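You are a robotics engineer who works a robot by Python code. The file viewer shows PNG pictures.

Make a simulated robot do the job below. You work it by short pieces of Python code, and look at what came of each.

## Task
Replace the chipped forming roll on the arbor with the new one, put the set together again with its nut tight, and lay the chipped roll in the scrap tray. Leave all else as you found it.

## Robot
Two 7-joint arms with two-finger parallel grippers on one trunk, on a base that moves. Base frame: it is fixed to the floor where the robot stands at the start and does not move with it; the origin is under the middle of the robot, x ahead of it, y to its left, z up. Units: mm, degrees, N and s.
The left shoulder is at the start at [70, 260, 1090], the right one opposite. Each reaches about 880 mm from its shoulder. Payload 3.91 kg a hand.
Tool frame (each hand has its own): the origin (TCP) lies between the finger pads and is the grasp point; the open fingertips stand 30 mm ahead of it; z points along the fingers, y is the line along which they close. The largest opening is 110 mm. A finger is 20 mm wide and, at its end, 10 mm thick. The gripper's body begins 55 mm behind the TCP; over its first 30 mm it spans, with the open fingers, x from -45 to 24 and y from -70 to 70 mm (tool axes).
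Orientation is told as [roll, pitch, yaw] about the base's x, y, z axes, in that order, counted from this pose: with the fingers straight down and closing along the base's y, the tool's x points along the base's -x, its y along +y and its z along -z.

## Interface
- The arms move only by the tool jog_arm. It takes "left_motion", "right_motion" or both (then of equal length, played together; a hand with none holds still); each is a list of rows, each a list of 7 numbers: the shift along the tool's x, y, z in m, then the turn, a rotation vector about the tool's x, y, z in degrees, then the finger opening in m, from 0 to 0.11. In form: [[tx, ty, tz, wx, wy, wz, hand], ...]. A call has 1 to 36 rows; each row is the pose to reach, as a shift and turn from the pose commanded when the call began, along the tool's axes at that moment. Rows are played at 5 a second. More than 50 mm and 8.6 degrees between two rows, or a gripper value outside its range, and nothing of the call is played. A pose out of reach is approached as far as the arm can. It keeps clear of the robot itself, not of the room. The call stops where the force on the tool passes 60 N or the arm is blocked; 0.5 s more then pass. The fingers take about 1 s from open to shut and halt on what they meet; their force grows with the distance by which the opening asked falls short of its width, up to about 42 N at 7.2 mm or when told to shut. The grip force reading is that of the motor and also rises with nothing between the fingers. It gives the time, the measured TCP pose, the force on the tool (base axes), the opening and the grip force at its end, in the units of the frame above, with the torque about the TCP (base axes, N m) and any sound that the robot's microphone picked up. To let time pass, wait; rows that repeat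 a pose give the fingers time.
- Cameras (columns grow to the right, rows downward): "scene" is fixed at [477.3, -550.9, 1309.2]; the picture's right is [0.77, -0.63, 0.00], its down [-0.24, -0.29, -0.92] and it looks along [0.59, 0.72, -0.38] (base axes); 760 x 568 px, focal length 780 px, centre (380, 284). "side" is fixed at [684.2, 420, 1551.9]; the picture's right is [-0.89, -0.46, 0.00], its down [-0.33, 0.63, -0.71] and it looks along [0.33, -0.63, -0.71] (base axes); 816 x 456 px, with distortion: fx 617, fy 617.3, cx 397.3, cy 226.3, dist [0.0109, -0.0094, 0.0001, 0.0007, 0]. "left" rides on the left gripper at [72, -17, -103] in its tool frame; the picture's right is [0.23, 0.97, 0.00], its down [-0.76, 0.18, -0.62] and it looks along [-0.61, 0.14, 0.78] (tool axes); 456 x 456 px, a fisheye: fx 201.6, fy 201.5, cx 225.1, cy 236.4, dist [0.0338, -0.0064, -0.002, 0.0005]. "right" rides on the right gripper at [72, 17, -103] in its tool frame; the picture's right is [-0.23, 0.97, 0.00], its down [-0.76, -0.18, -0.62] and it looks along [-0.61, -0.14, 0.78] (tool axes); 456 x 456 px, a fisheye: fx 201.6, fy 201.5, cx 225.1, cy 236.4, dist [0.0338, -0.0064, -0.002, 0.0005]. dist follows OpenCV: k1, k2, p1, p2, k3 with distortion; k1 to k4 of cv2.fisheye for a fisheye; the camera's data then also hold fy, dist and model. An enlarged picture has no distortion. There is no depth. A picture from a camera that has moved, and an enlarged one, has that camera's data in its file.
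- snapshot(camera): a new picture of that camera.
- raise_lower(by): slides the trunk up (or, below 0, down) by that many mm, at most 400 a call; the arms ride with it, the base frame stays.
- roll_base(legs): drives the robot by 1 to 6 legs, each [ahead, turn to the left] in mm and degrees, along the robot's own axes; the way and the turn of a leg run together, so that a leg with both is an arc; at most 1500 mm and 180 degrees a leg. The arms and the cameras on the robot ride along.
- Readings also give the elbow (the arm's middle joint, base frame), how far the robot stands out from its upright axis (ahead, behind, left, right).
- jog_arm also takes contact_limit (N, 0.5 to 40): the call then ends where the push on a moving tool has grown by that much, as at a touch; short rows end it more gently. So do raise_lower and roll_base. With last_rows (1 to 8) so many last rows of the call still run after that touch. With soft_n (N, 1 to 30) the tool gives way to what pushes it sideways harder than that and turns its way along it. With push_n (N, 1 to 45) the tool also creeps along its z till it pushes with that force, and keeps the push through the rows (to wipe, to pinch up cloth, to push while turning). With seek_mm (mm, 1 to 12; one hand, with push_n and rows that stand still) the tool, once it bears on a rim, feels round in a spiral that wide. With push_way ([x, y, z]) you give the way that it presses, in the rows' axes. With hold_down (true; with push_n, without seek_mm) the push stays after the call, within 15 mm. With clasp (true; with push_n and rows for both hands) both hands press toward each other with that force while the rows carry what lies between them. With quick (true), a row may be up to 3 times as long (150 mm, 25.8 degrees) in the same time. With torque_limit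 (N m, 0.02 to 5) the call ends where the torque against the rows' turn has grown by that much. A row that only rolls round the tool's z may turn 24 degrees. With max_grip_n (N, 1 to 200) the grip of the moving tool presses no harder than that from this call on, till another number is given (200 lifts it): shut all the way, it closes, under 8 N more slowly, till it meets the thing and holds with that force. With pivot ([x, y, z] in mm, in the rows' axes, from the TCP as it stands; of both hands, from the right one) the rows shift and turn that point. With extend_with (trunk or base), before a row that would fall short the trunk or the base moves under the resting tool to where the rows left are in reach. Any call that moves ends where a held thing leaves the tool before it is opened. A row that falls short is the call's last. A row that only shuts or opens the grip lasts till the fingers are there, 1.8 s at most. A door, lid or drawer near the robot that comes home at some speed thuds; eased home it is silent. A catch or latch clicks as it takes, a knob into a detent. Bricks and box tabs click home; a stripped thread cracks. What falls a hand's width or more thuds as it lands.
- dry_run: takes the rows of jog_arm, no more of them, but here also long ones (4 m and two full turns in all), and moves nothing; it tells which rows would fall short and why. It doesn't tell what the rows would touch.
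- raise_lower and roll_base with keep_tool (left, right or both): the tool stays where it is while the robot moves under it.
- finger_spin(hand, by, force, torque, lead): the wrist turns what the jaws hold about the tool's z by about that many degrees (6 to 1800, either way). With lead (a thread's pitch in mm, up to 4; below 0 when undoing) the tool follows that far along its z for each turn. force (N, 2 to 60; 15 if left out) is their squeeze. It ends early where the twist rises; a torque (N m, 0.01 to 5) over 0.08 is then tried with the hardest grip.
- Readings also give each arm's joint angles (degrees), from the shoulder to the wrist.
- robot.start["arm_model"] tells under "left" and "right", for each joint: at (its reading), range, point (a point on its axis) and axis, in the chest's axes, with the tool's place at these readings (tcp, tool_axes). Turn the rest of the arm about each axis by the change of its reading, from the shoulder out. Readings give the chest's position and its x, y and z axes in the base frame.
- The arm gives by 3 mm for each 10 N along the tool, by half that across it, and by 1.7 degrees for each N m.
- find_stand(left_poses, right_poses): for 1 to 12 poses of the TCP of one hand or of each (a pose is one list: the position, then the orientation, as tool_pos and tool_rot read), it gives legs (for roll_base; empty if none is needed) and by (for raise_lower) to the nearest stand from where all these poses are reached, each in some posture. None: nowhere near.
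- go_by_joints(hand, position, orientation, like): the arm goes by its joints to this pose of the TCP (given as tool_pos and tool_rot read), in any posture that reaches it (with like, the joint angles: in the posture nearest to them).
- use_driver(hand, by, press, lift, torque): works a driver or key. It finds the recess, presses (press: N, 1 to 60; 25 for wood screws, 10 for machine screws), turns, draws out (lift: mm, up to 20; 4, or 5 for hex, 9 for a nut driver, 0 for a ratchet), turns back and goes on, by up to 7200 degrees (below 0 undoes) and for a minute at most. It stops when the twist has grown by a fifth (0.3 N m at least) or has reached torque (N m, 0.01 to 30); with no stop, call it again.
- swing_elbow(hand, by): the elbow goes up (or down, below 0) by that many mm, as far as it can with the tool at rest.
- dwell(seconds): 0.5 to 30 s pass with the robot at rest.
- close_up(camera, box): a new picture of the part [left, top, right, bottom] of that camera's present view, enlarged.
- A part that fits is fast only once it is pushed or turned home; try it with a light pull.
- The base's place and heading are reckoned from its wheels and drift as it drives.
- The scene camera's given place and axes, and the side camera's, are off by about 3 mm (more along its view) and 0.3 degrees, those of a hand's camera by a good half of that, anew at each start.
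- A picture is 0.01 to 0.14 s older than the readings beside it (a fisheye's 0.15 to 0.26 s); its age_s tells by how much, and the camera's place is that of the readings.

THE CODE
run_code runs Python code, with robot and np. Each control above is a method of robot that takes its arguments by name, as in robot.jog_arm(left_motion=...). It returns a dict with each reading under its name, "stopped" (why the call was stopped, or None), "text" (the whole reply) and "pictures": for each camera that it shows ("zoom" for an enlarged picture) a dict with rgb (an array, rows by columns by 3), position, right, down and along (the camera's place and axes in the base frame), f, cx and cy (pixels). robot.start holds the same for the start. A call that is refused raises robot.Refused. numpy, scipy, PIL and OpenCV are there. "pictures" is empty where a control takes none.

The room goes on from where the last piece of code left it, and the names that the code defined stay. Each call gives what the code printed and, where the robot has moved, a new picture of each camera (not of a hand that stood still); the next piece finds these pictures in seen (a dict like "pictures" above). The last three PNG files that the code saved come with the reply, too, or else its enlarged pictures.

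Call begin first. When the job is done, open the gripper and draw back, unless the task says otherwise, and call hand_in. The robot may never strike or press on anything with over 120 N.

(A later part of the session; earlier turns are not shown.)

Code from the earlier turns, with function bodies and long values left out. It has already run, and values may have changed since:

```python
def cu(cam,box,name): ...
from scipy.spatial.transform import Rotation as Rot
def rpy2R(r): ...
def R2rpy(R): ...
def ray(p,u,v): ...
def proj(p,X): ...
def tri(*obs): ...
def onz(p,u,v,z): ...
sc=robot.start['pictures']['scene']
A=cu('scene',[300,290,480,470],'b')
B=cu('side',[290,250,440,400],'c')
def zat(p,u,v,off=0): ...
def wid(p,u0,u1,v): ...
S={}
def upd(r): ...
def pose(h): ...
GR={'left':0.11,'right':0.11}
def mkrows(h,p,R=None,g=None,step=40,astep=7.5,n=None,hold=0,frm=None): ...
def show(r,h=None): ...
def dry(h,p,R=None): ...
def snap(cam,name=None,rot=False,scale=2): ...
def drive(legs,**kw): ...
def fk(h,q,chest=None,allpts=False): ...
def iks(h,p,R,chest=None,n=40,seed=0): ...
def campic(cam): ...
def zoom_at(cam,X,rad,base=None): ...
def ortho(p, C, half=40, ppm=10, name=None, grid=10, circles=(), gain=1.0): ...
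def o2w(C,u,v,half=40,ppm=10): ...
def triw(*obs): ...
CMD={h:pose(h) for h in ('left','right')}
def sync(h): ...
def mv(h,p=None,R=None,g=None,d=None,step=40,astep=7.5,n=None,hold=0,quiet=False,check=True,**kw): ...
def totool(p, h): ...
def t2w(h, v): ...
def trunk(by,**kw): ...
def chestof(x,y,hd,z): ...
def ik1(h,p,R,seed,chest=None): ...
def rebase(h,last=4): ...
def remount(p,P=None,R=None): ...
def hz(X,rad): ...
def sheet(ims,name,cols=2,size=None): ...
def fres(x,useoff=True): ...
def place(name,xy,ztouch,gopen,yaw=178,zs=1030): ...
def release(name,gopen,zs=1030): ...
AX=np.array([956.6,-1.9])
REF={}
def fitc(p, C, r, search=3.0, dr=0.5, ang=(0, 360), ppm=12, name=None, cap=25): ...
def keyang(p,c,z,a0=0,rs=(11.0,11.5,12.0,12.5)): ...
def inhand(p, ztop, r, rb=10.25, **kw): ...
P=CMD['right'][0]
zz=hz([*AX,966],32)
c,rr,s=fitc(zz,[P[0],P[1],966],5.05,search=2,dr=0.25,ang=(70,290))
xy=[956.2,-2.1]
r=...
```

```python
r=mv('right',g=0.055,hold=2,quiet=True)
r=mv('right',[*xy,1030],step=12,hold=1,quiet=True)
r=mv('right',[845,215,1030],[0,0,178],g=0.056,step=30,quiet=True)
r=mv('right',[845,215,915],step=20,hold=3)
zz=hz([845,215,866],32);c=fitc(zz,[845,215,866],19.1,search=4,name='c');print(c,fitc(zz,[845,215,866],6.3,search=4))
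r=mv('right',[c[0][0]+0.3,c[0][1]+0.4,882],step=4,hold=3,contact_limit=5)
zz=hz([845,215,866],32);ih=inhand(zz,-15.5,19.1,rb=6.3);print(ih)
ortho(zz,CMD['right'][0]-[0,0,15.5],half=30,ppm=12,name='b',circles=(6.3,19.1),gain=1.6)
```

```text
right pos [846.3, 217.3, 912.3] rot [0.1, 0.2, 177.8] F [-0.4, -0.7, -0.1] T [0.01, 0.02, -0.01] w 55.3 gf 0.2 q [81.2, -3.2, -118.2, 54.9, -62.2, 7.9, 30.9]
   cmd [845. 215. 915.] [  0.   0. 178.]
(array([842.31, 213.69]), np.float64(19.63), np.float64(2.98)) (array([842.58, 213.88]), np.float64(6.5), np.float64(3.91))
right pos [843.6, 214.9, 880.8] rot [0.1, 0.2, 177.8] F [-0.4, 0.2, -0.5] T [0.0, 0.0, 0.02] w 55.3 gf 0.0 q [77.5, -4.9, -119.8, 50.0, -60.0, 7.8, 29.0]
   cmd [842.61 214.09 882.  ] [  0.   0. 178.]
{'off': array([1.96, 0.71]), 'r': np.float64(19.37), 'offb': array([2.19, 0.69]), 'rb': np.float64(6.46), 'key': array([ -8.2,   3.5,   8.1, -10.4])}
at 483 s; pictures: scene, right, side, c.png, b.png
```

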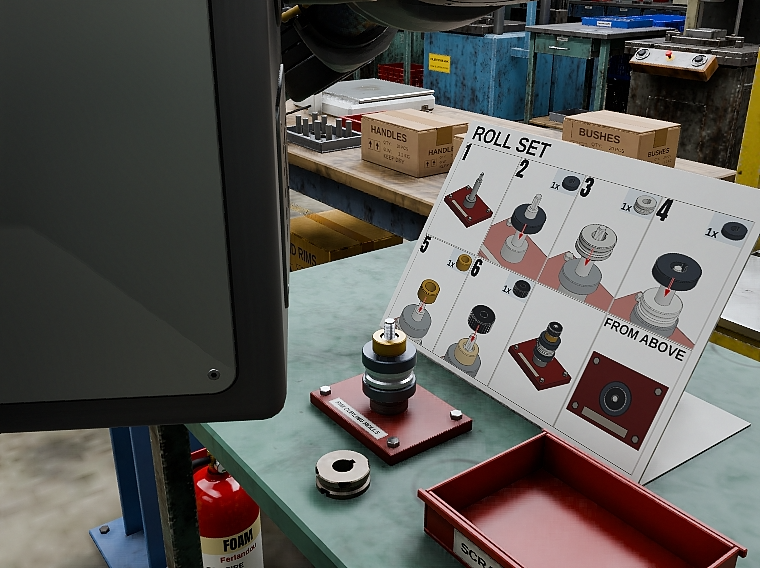

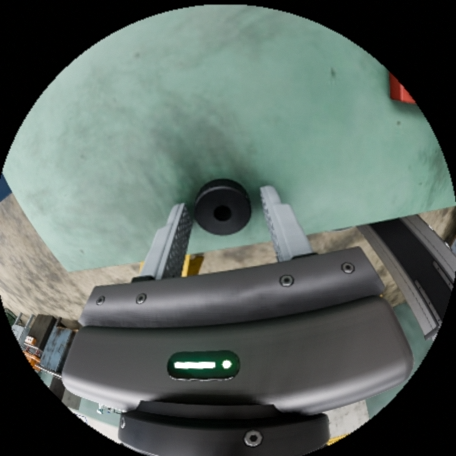

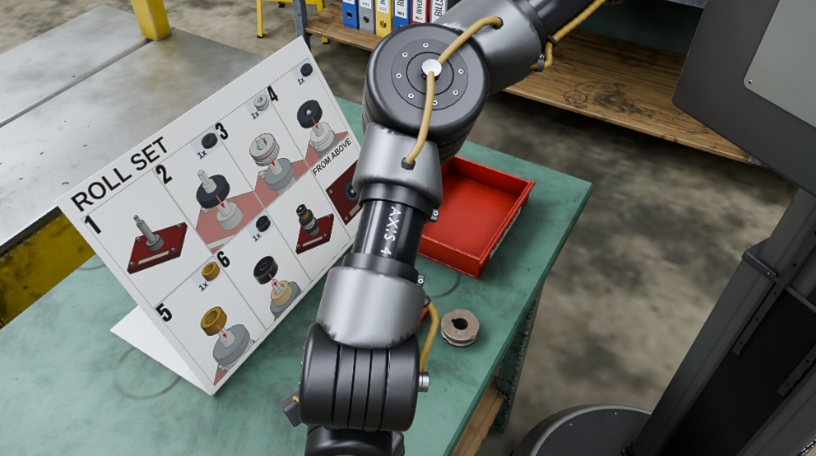

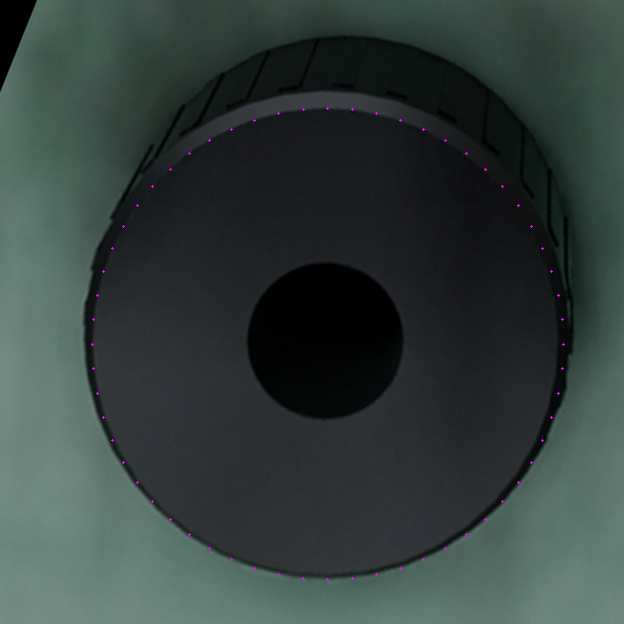

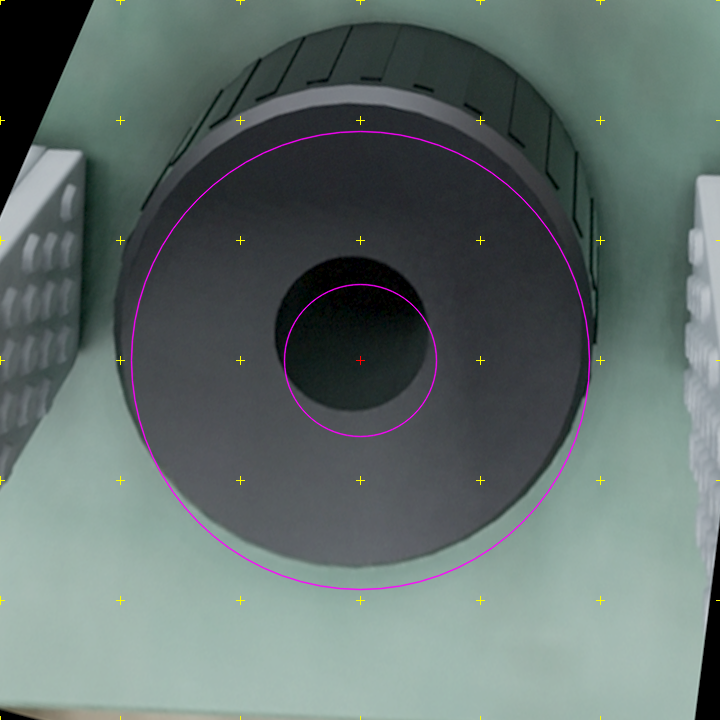

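```python
r=mv('right',d=[2.6,0.5,0.2],hold=3)
zz=hz([845,215,866],32);ih=inhand(zz,-14,19.1,rb=6.35);print(ih['off'],ih['r'],ih['offb'],ih['rb'])
r=mv('right',g=0.0,hold=3,max_grip_n=25)
r=mv('right',d=[0,0,30],step=8,hold=2,quiet=True)
P=CMD['right'][0];zz=hz(P-[0,0,14],32);ih=inhand(zz,-14,19.1,rb=6.35);print(ih['off'],ih['r'],ih['offb'],ih['rb'])
ortho(zz,CMD['right'][0]-[0,0,14],half=30,ppm=12,name='b',circles=(6.3,19.1),gain=1.6)
r=mv('right',[845,215,1030],step=30,quiet=True)
r=mv('right',[956.2,-2.2,1030],[0,0,178],step=30,hold=1,quiet=True)
r=mv('right',[956.2,-2.2,1001],step=5,hold=3,contact_limit=4)
a=cu('scene',[345,280,435,350],'a')
c=cu('side',[335,240,400,310],'c')
```

```text
right pos [846.1, 215.2, 880.1] rot [0.1, 0.2, 177.8] F [0.3, 0.3, 0.2] T [-0.01, 0.01, -0.01] w 55.3 gf 0.2 q [77.5, -4.9, -120.0, 49.5, -59.9, 8.1, 28.6]
   cmd [845.21 214.59 882.2 ] [  0.   0. 178.]
[-0.02 -0.02] 19.12 [ 0.17 -0.06] 6.38
right pos [845.3, 215.3, 880.9] rot [0.1, 0.2, 177.8] F [-0.9, -1.3, 1.2] T [0.03, -0.02, 0.02] w 39.7 gf 24.6 q [77.6, -5.0, -120.0, 49.4, -60.0, 8.2, 28.5]
   cmd [845.21 214.59 882.2 ] [  0.   0. 178.]
[ 1.21 -0.45] 19.73 [ 0.6  -0.33] 6.34
right pos [956.1, -1.4, 1002.0] rot [0.0, 0.2, 177.8] F [-0.4, -0.7, -1.8] T [0.01, 0.02, 0.0] w 39.7 gf 24.7 q [93.6, 37.7, -114.8, 112.2, -68.2, -5.7, 41.4]
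   cmd [ 956.2   -2.2 1001. ] [  0.   0. 178.]
at 492 s; pictures: scene, right, side, b.png, a.png, c.png
```

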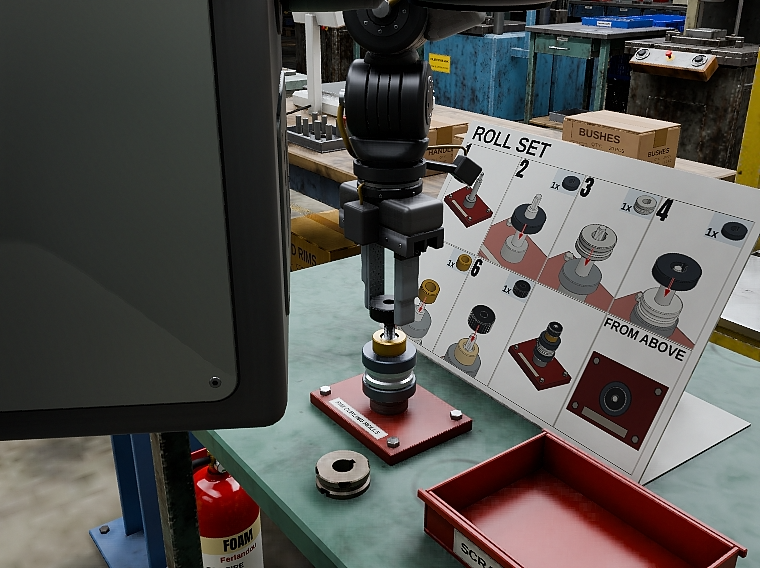

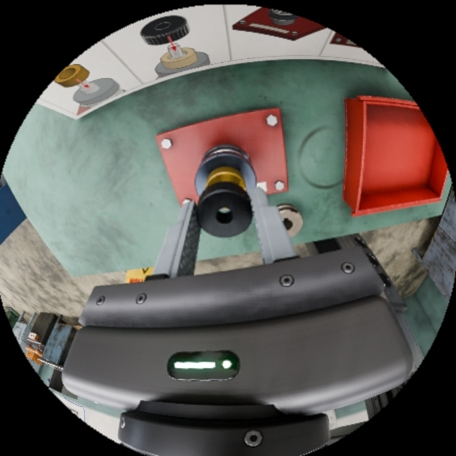

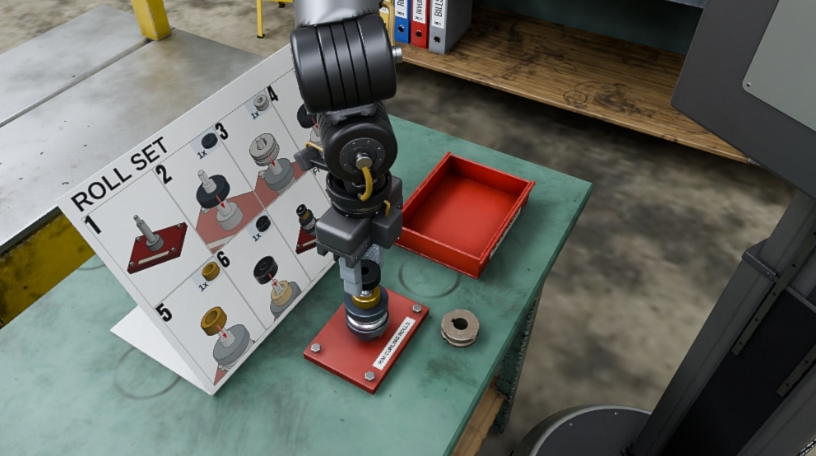

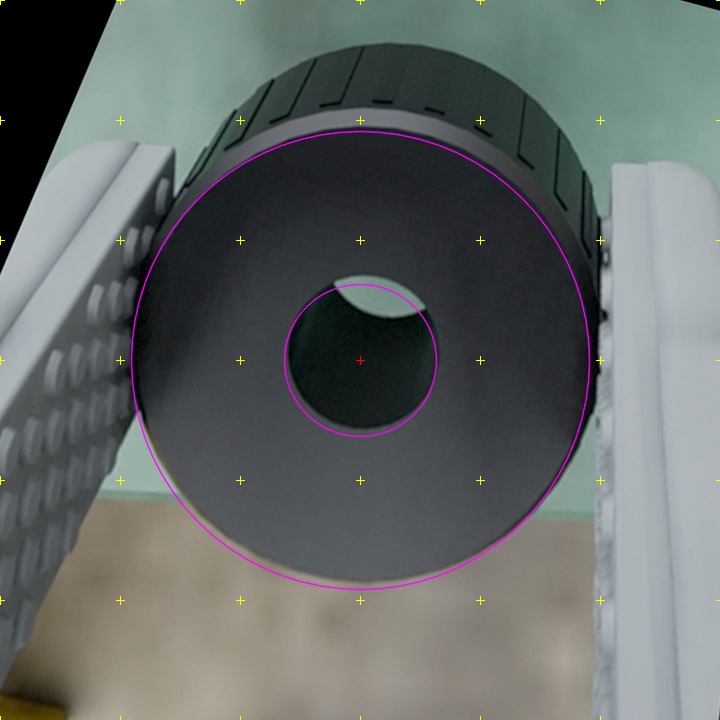

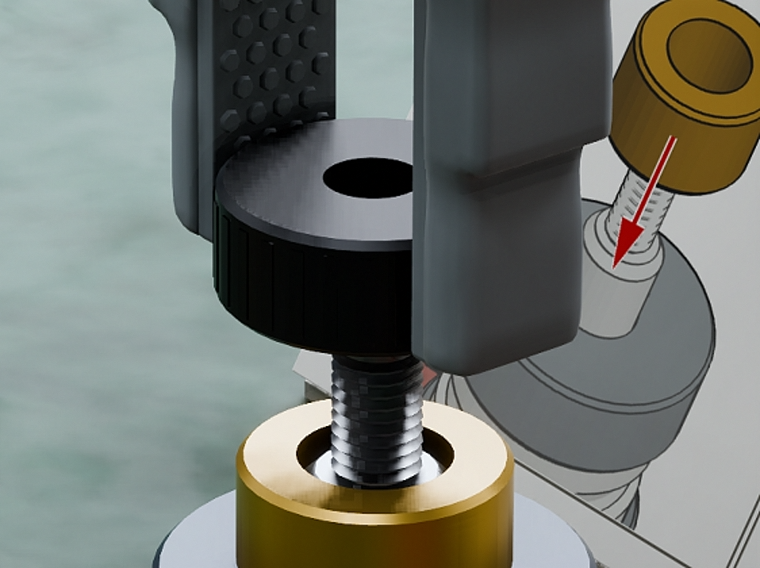

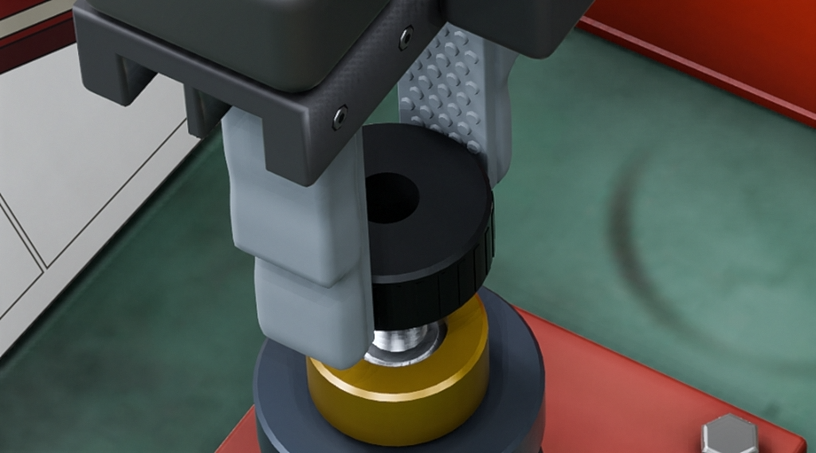

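```python
X,e=tri((a,372.5,177.5),(c,387.5,197));print(X,e)
print('stud',tri((A,378,97),(B,408,94)))
for p,nm in ((a,'s'),(c,'d')):
    print(fitc(p,[X[0],X[1],X[2]],6.35,search=2,dr=.3,name=nm),fitc(p,[X[0],X[1],X[2]],19.1,search=2,dr=.3))
print(fitc(A,[945.4,5.6,969.9],5.05,search=2,dr=.3),fitc(B,[945.4,5.6,969.9],5.05,search=2,dr=.3))
```

```text
[945.16   6.14 990.48] [0.74, 0.74]
stud (array([945.37,   5.49, 969.62]), [0.94, 0.94])
(array([943.72,   5.42]), np.float64(6.25), np.float64(4.25)) (array([944.3 ,   5.09]), np.float64(19.26), np.float64(2.0))
(array([945.98,   5.92]), np.float64(6.24), np.float64(2.44)) (array([945.24,   6.51]), np.float64(19.62), np.float64(2.03))
(array([944.06,   4.48]), np.float64(5.04), np.float64(4.77)) (array([946.06,   4.66]), np.float64(4.91), np.float64(5.0))
at 492 s; pictures: s.png, d.png
```

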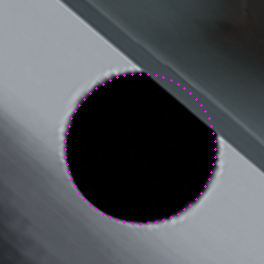

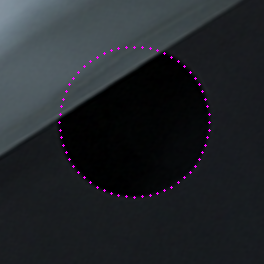

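```python
xy=[956.3,-2.9]
r=mv('right',[*xy,1000],hold=3,quiet=True)
a=cu('scene',[345,280,435,350],'a');print(fitc(a,[X[0],X[1],X[2]-1],6.35,search=2,dr=.3))
r=mv('right',[*xy,980],step=0.6,contact_limit=4)
r2=upd(robot.dwell(seconds=1));show(r2,'right')
b=cu('scene',[345,285,435,355],'b')
```

```text
(array([942.88,   3.61]), np.float64(6.59), np.float64(3.2))
right pos [956.7, -1.1, 987.0] rot [0.0, 0.1, 177.8] F [-1.0, -0.5, -2.7] T [0.02, 0.0, 0.01] w 39.7 gf 23.7 q [91.6, 37.6, -115.1, 111.0, -67.1, -7.2, 40.3]
STOPPED stopped in row 25 (right hand): the force on the tool changed by as much as was asked; the commanded pose now lies on the row's line, as far along as the tool got
   cmd [956.3  -2.9 987. ] [  0.   0. 178.]
right pos [956.7, -1.1, 987.0] rot [0.0, 0.1, 177.8] F [-1.0, -1.6, -2.2] T [0.03, 0.01, 0.04] w 39.7 gf 24.2 q [91.6, 37.6, -115.1, 111.0, -67.1, -7.2, 40.3]
at 500 s; pictures: scene, right, side, a.png, b.png
```

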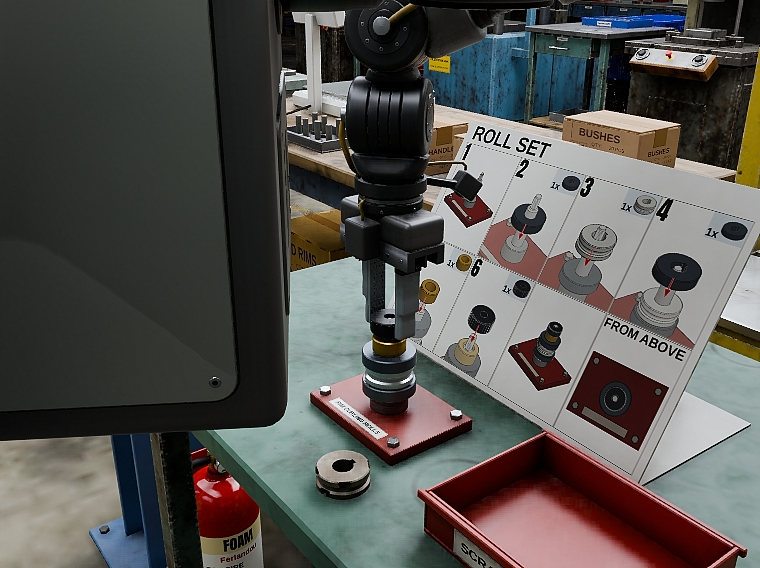

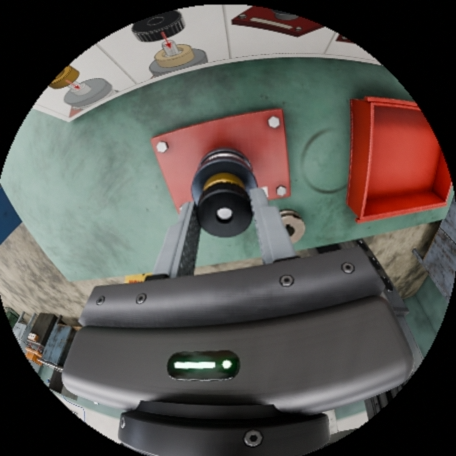

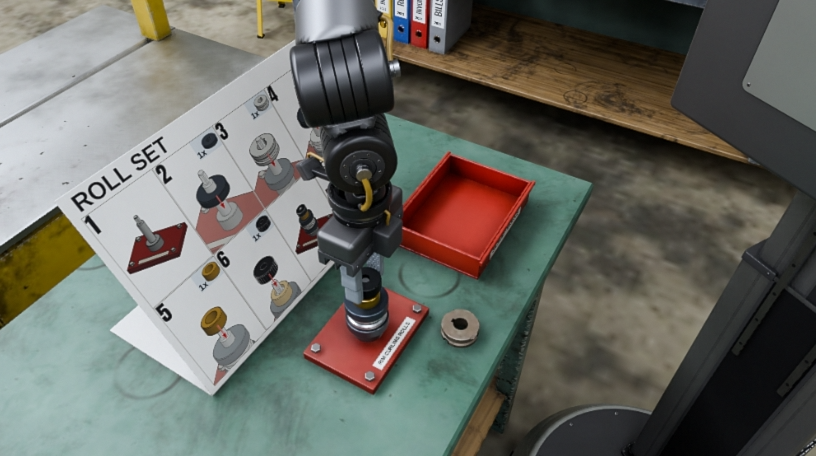

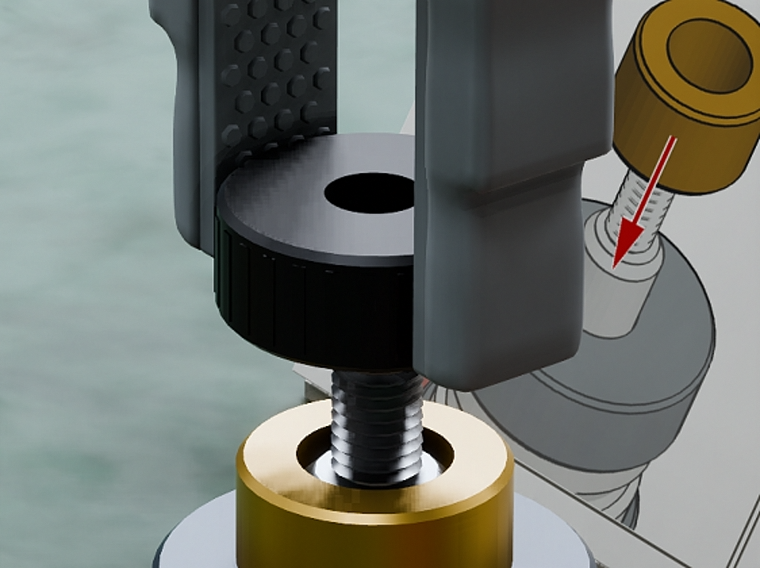

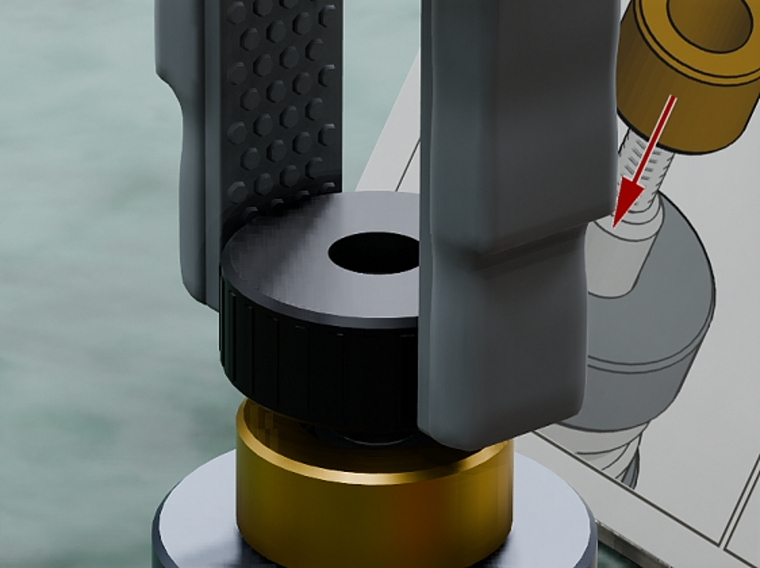

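```python
r=mv('right',d=[0,0,-1.3],hold=3);print(r.get('right_mean force'))
r=mv('right',R=[0,0,68],d=[0,0,-0.55],astep=6,hold=2,torque_limit=0.25);print(r.get('right_mean force'))
b=cu('scene',[345,285,435,355],'a')
r=mv('right',d=[0,0,2.6],step=0.5,hold=3);print('pull',r.get('right_mean force'))
b=cu('scene',[345,285,435,355],'b')
r=mv('right',d=[0,0,-1.7],step=0.5,hold=3);print(r.get('right_mean force'))
```

```text
right pos [956.7, -1.1, 987.0] rot [0.0, 0.1, 177.8] F [-0.6, -0.3, 4.0] T [-0.02, 0.05, 0.01] w 39.7 gf 24.0 q [91.6, 37.6, -115.1, 110.9, -67.1, -7.2, 40.2]
   cmd [956.3  -2.9 985.7] [  0.   0. 178.]
[-0.19, -0.81, 2.82]
right pos [956.7, -2.5, 985.7] rot [0.0, 0.0, 67.7] F [-1.0, 0.0, 0.0] T [-0.01, 0.0, 0.05] w 39.5 gf 24.0 q [88.9, 38.6, -110.6, 110.7, -70.2, -8.3, 149.5]
   cmd [956.3   -2.9  985.15] [ 0.  0. 68.]
[-0.3, 0.51, 0.48]
right pos [956.7, -2.5, 985.7] rot [0.0, 0.0, 67.7] F [-2.4, 0.3, -8.2] T [0.02, -0.03, 0.0] w 39.5 gf 24.3 q [88.9, 38.6, -110.6, 110.8, -70.3, -8.3, 149.7]
   cmd [956.3   -2.9  987.75] [ 0.  0. 68.]
pull [-1.83, -0.62, -7.92]
right pos [956.7, -2.5, 985.7] rot [0.0, 0.0, 67.7] F [-0.4, -0.9, -2.6] T [0.0, -0.02, -0.03] w 39.5 gf 24.4 q [88.8, 38.6, -110.6, 110.7, -70.3, -8.3, 149.6]
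   cmd [956.3   -2.9  986.05] [ 0.  0. 68.]
[-1.31, -0.94, -3.02]
at 508 s; pictures: scene, right, side, a.png, b.png
```

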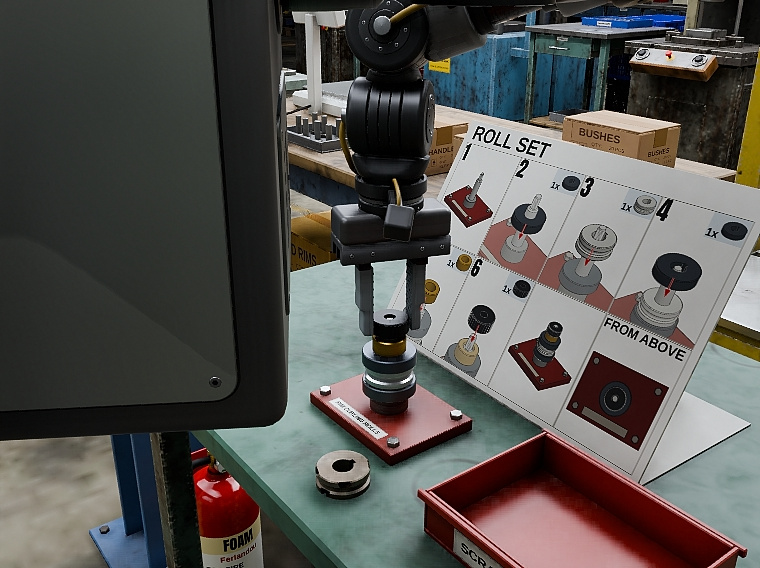

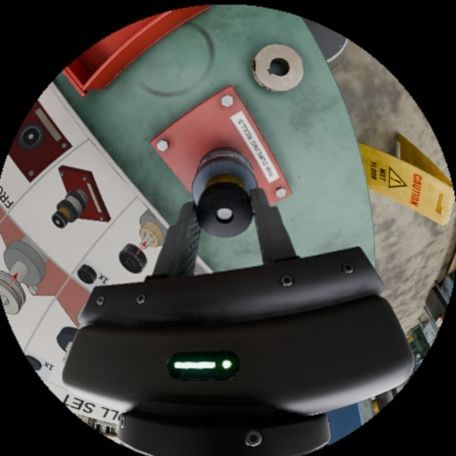

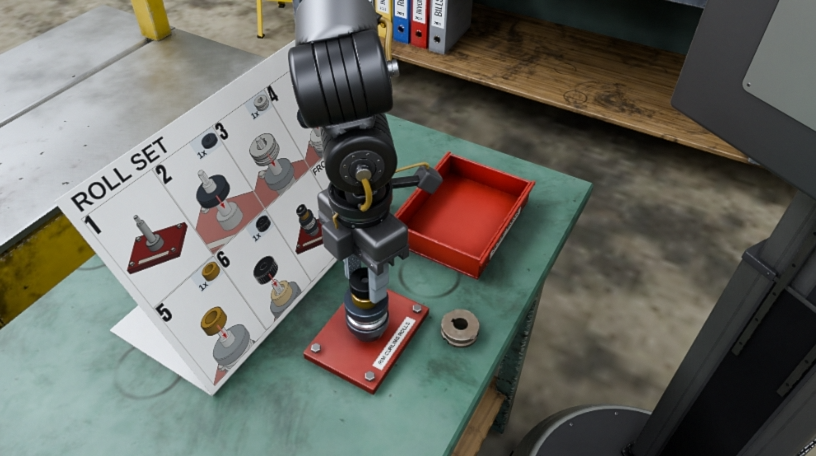

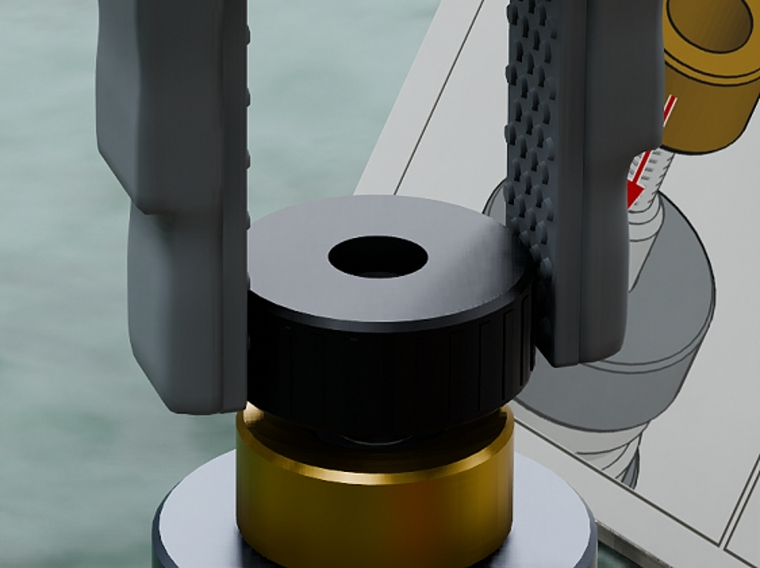

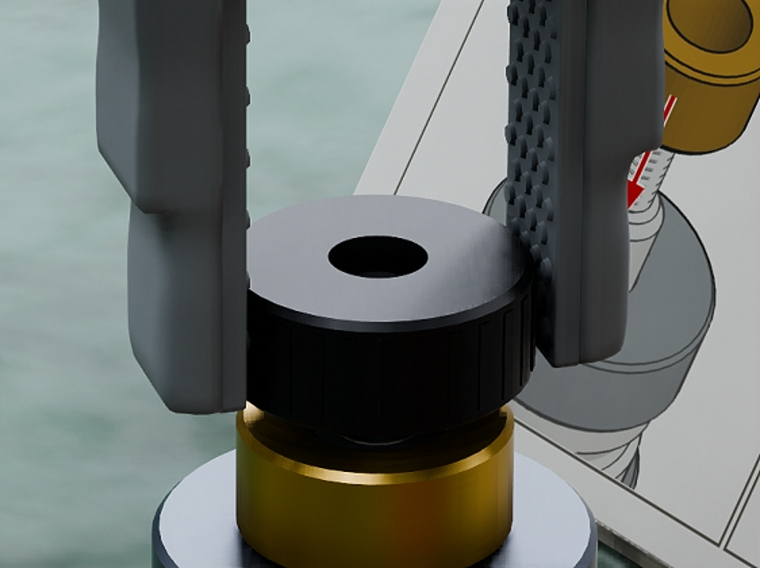

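```python
r=mv('right',d=[0,0,-0.7],hold=2,quiet=True)
r=upd(robot.finger_spin(hand='right',by=1800,force=20,lead=1.75,torque=0.35));show(r,'right');print(r['text'].split('chest axes')[1])
b=cu('scene',[345,295,435,365],'b')
```

```text
right pos [957.1, -2.4, 981.2] rot [0.0, 0.2, 67.7] F [0.5, 0.4, 0.1] T [0.01, 0.0, -0.01] w 60.8 gf 0.1 q [77.2, 40.2, -91.8, 108.8, -83.6, -12.4, 146.8]
: [[0.5535, 0.8328, -0.0002], [-0.8328, 0.5535, 0.0001], [0.0002, 0.0001, 1.0]]
fingers rolled: 900.0
strokes: 6
at 571 s; pictures: scene, right, side, b.png
```

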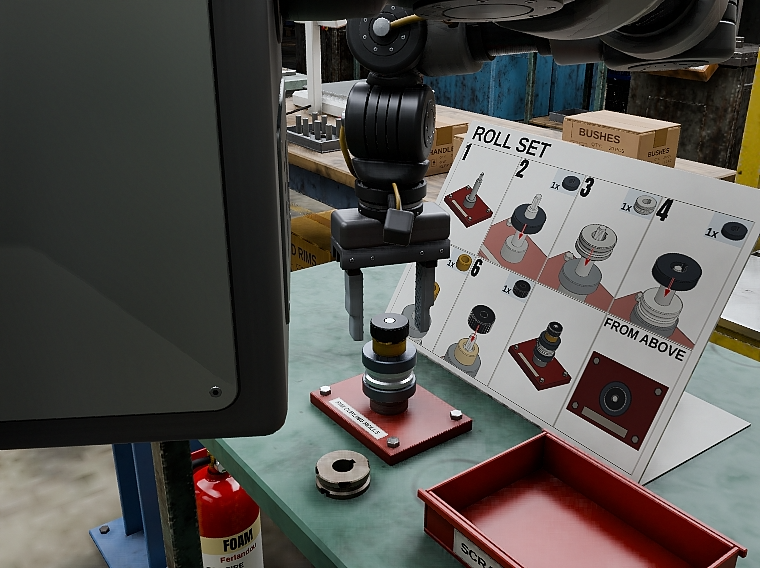

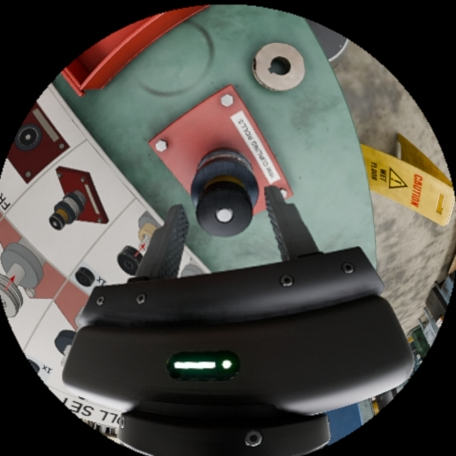

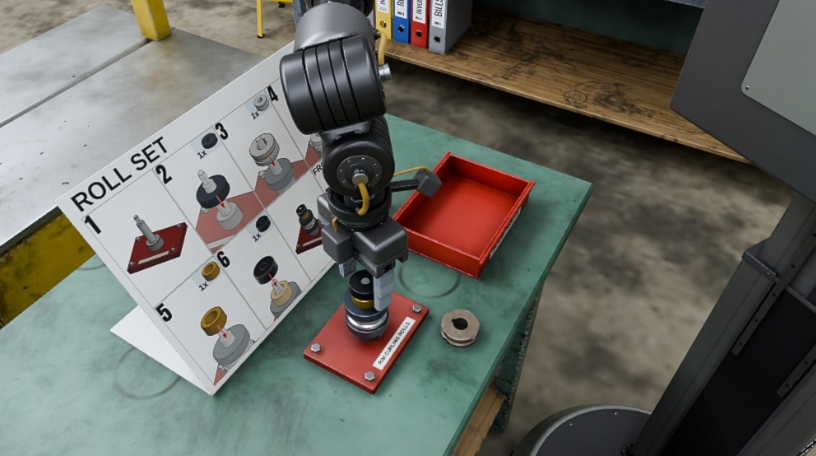

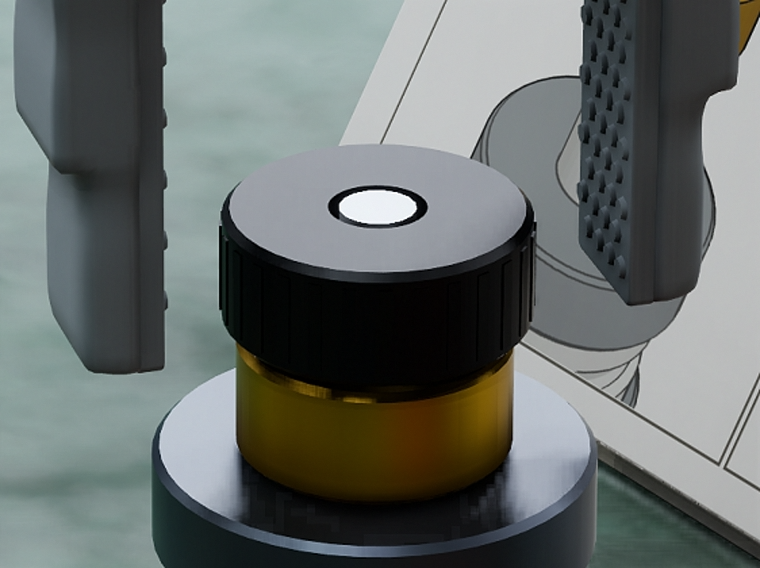

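```python
print(S['right_elbow'])
r=upd(robot.finger_spin(hand='right',by=720,force=20,lead=1.75,torque=0.35));show(r,'right');print(r['text'].split('chest axes')[1]);print(S['right_elbow'])
b=cu('scene',[345,295,435,365],'b')
```

```text
[1080.9, -197.2, 1278.6]
right pos [956.2, -2.8, 976.4] rot [0.1, -0.1, -177.2] F [-0.5, 0.0, -0.7] T [-0.01, 0.01, 0.0] w 60.4 gf 0.1 q [76.8, 40.1, -92.0, 108.7, -83.3, -12.9, 31.6]
STOPPED the twist at the wrist rose to the torque asked for
: [[0.5535, 0.8328, -0.0002], [-0.8328, 0.5535, 0.0001], [0.0002, 0.0001, 1.0]]
fingers rolled: 464.0
strokes: 5
stopped: the twist at the wrist rose to the torque asked for
[1079.7, -194.5, 1277.4]
at 617 s; pictures: scene, right, side, b.png
```

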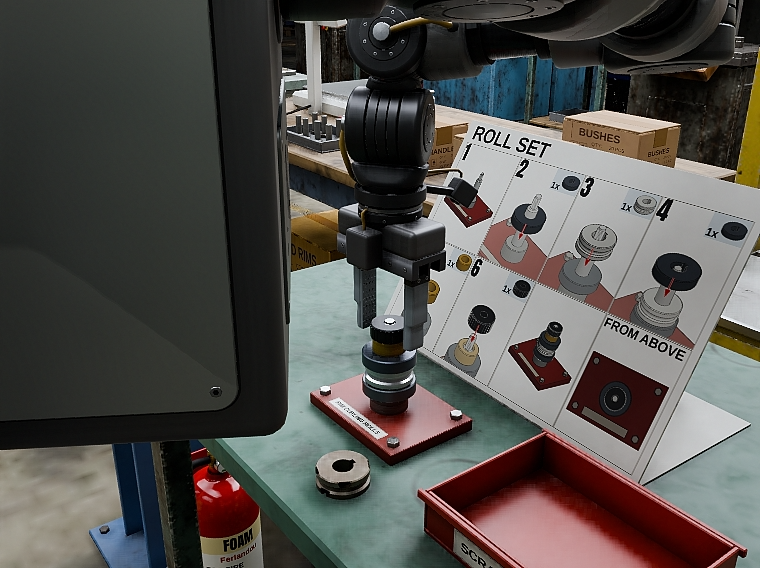

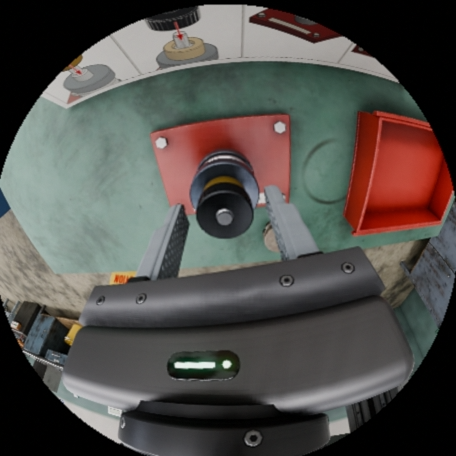

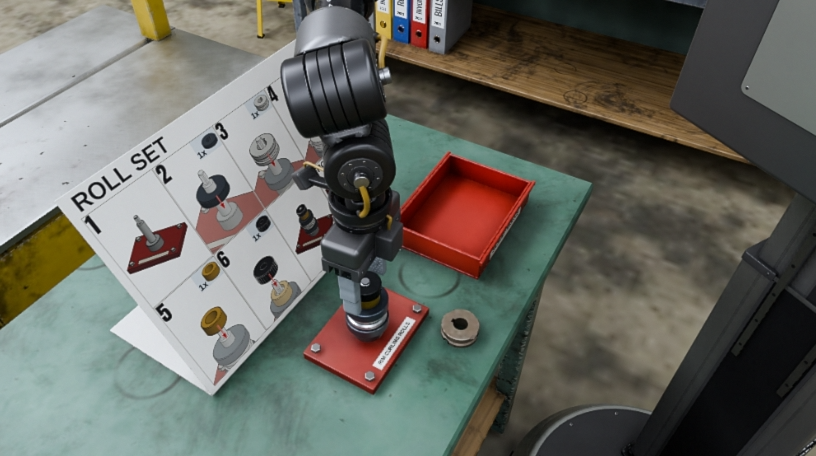

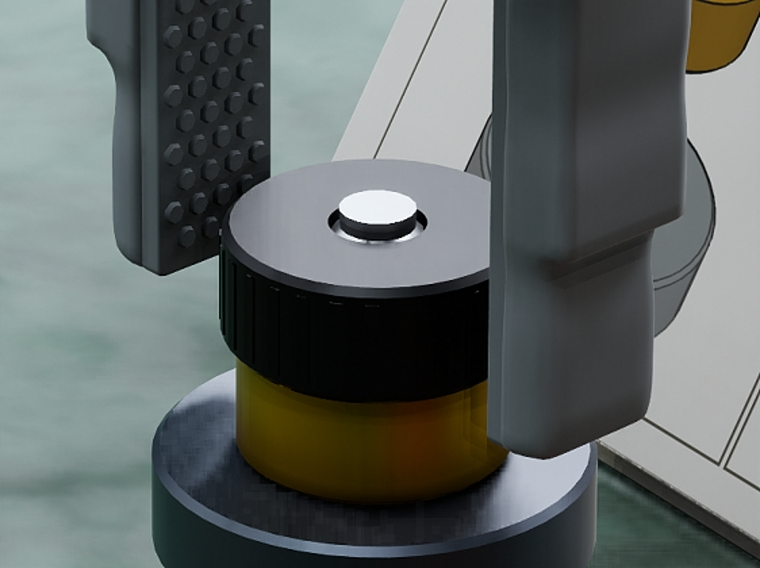

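```python
sync('right');GR['right']=0.06
r=mv('right',g=0.0,hold=3,max_grip_n=200)
y0=R2rpy(CMD['right'][1]);print(y0)
for i in range(1,25):
    Rn=Rot.from_euler('z',-0.5,degrees=True).as_matrix()@CMD['right'][1]
    r=mv('right',R=Rn,hold=2,quiet=True)
    print(i*0.5,S['right_tool_rot'],S['right_ft_force'],S['right_ft_torque'],r.get('sound'))
    if abs(S['right_ft_torque'][2])>0.6: break
```

```text
right pos [956.4, -3.0, 976.2] rot [0.2, -0.1, -177.1] F [-0.8, -0.7, -0.1] T [0.44, -0.11, 0.21] w 38.6 gf 41.9 q [76.8, 40.1, -92.0, 108.6, -83.3, -12.8, 31.4]
   cmd [956.2  -2.8 976.4] [   0.1   -0.1 -177.2]
[   0.1   -0.1 -177.2]
0.5 [0.2, -0.1, -177.2] [0.0, -2.0, 1.6] [0.59, 0.01, 0.44] None
1.0 [0.2, 0.0, -177.6] [2.4, 2.2, 1.3] [0.28, 0.18, 0.53] None
1.5 [0.2, 0.0, -177.9] [0.0, -0.6, -0.6] [0.45, 0.09, 0.56] None
2.0 [0.1, 0.0, -178.4] [0.1, 1.4, 1.4] [0.14, 0.21, 0.57] None
2.5 [0.2, -0.1, -178.8] [0.0, 0.7, 0.7] [0.24, 0.02, 0.61] None
at 621 s; pictures: scene, right, side
```

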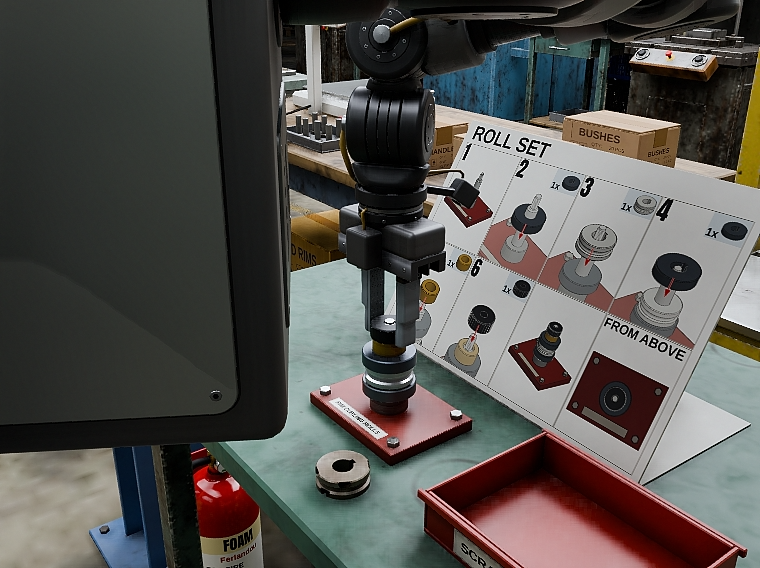

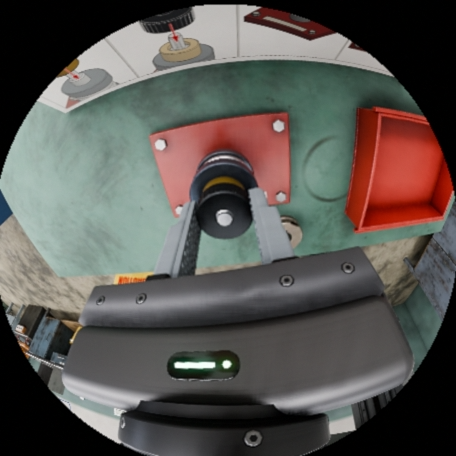

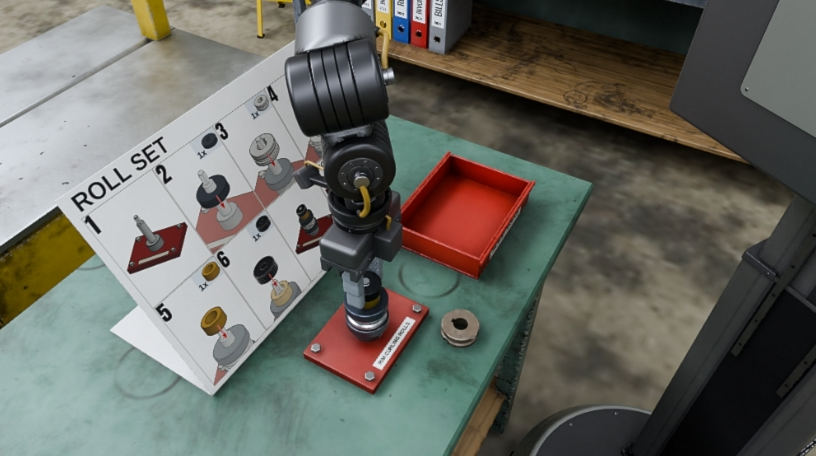

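```python
Rn=Rot.from_euler('z',0.6,degrees=True).as_matrix()@CMD['right'][1]
r=mv('right',R=Rn,hold=1,quiet=True)
r=mv('right',g=0.068,hold=2)
r=mv('right',[956.3,-2.5,1030],[0,0,178],step=12,hold=1)
print(S['chest position'])
r=mv('right',[848,-65,1010],[0,0,178],step=25,quiet=True)
r=mv('right',[848,-65,915],step=20,hold=3)
zz=hz([848,-65,870],40);c=fitc(zz,[848,-65,870],10.25,search=4,name='c');print(c)
r=mv('right',[*c[0],883],step=4,hold=2,contact_limit=5)
r=mv('right',g=0.0,hold=3,max_grip_n=30)
r=mv('right',d=[0,0,30],step=8,hold=2)
r=mv('right',[860,-80,960],step=20,hold=1)
P=seen['right']
```

```text
right pos [955.9, -1.7, 977.6] rot [0.1, -0.1, -179.0] F [-0.4, -0.2, -0.1] T [0.03, 0.01, 0.01] w 68.1 gf 0.1 q [83.6, 39.4, -103.7, 109.1, -74.7, -10.2, 34.3]
   cmd [956.2  -2.8 976.4] [   0.1   -0.1 -179.1]
right pos [955.5, -1.0, 1031.3] rot [0.2, 0.0, 178.1] F [0.7, 0.0, 0.4] T [0.0, 0.0, 0.03] w 68.1 gf 0.0 q [97.1, 38.8, -111.9, 114.9, -72.1, -2.2, 43.0]
   cmd [ 956.3   -2.5 1030. ] [  0.   0. 178.]
[475.4, -237.5, 1346.5]
right pos [847.9, -64.0, 918.4] rot [0.2, 0.0, 178.1] F [-0.1, 0.2, 0.1] T [0.02, -0.02, -0.01] w 68.1 gf 0.1 q [81.5, 29.0, -120.8, 124.8, -64.4, -25.3, 60.3]
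   cmd [848. -65. 915.] [  0.   0. 178.]
(array([850.52, -63.75]), np.float64(10.24), np.float64(0.71))
right pos [848.4, -63.8, 899.3] rot [0.1, 0.0, 178.2] F [-0.2, -0.2, 0.2] T [0.04, 0.01, 0.0] w 68.1 gf 0.0 q [79.0, 29.2, -120.9, 121.9, -62.9, -26.7, 57.1]
STOPPED stopped in row 7 (right hand): the force on the tool changed by as much as was asked; the commanded pose now lies on the row's line, as far along as the tool got
   cmd [849.23 -64.39 899.34] [  0.   0. 178.]
right pos [850.1, -63.4, 899.4] rot [0.1, -0.1, 178.2] F [0.2, -0.3, 0.5] T [0.0, -0.02, 0.02] w 0.1 gf 5.7 q [78.9, 29.4, -120.9, 121.8, -62.8, -26.7, 56.7]
   cmd [849.23 -64.39 899.34] [  0.   0. 178.]
right pos [850.7, -63.8, 930.3] rot [0.1, -0.1, 178.2] F [0.3, -0.5, 0.2] T [-0.01, -0.03, 0.0] w 0.1 gf 5.5 q [82.7, 29.8, -119.7, 126.3, -65.7, -24.3, 61.1]
   cmd [849.23 -64.39 929.34] [  0.   0. 178.]
right pos [860.8, -79.1, 961.9] rot [0.1, -0.1, 178.2] F [-0.1, 0.2, -0.9] T [0.0, 0.02, 0.0] w 0.1 gf 6.3 q [86.9, 33.2, -119.1, 132.4, -68.0, -22.2, 63.7]
   cmd [860. -80. 960.] [  0.   0. 178.]
at 636 s; pictures: scene, right, side, c.png
```

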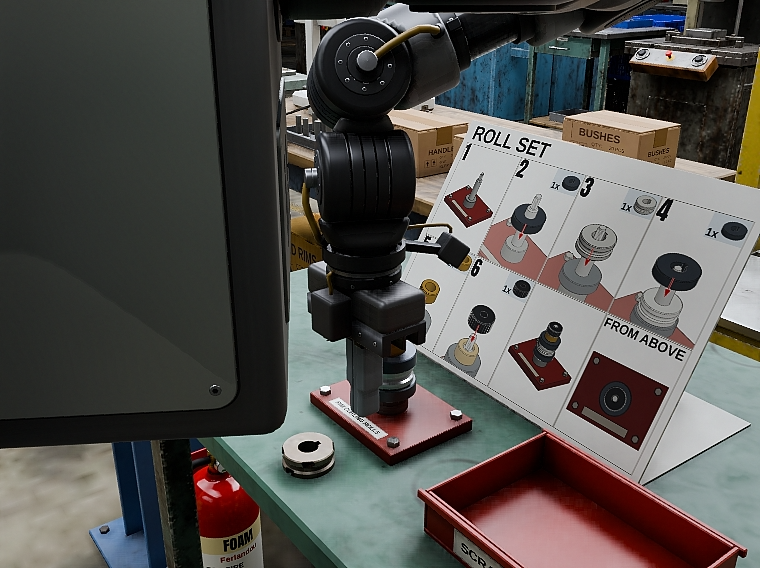

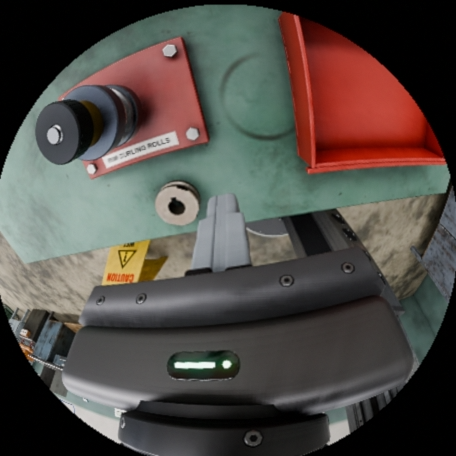

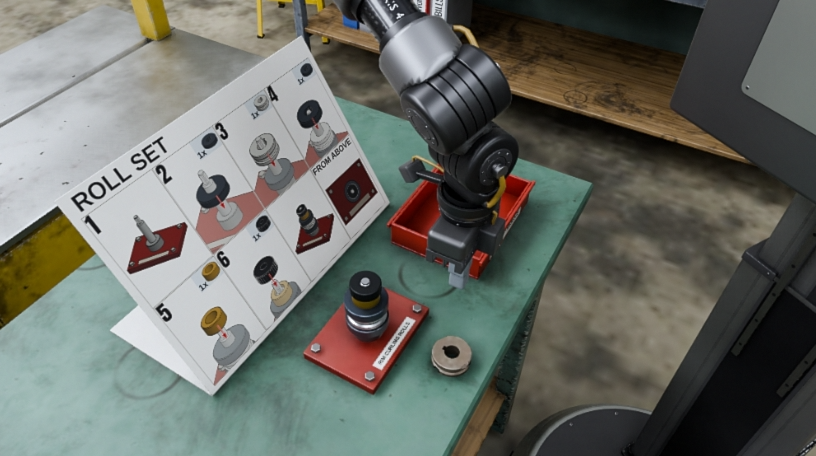

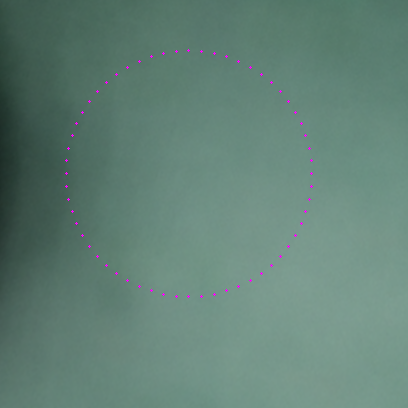

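```python
P=remount(seen['right']);C=onz(P,177,206,870);print(C)
print('scene before/after',onz(sc,343,465,875),onz(sc,308,447,875))
r=mv('right',[860,-80,1000],g=0.072,step=20,hold=1,quiet=True)
zz=hz(C,45);c=fitc(zz,C,10.25,search=4,name='c');print(c)
a=cu('scene',[260,290,480,490],'a')
print('bench edge',onz(P,100,252,850),onz(P,330,209,850))
```

```text
[841.09 -19.65 870.  ]
scene before/after [836.52 -56.65 875.  ] [827.8  -11.66 875.  ]
(array([839.13, -17.99]), np.float64(10.34), np.float64(4.61))
bench edge [791.76 152.08 850.  ] [ 778.33 -202.35  850.  ]
at 637 s; pictures: scene, right, side, c.png, a.png
```

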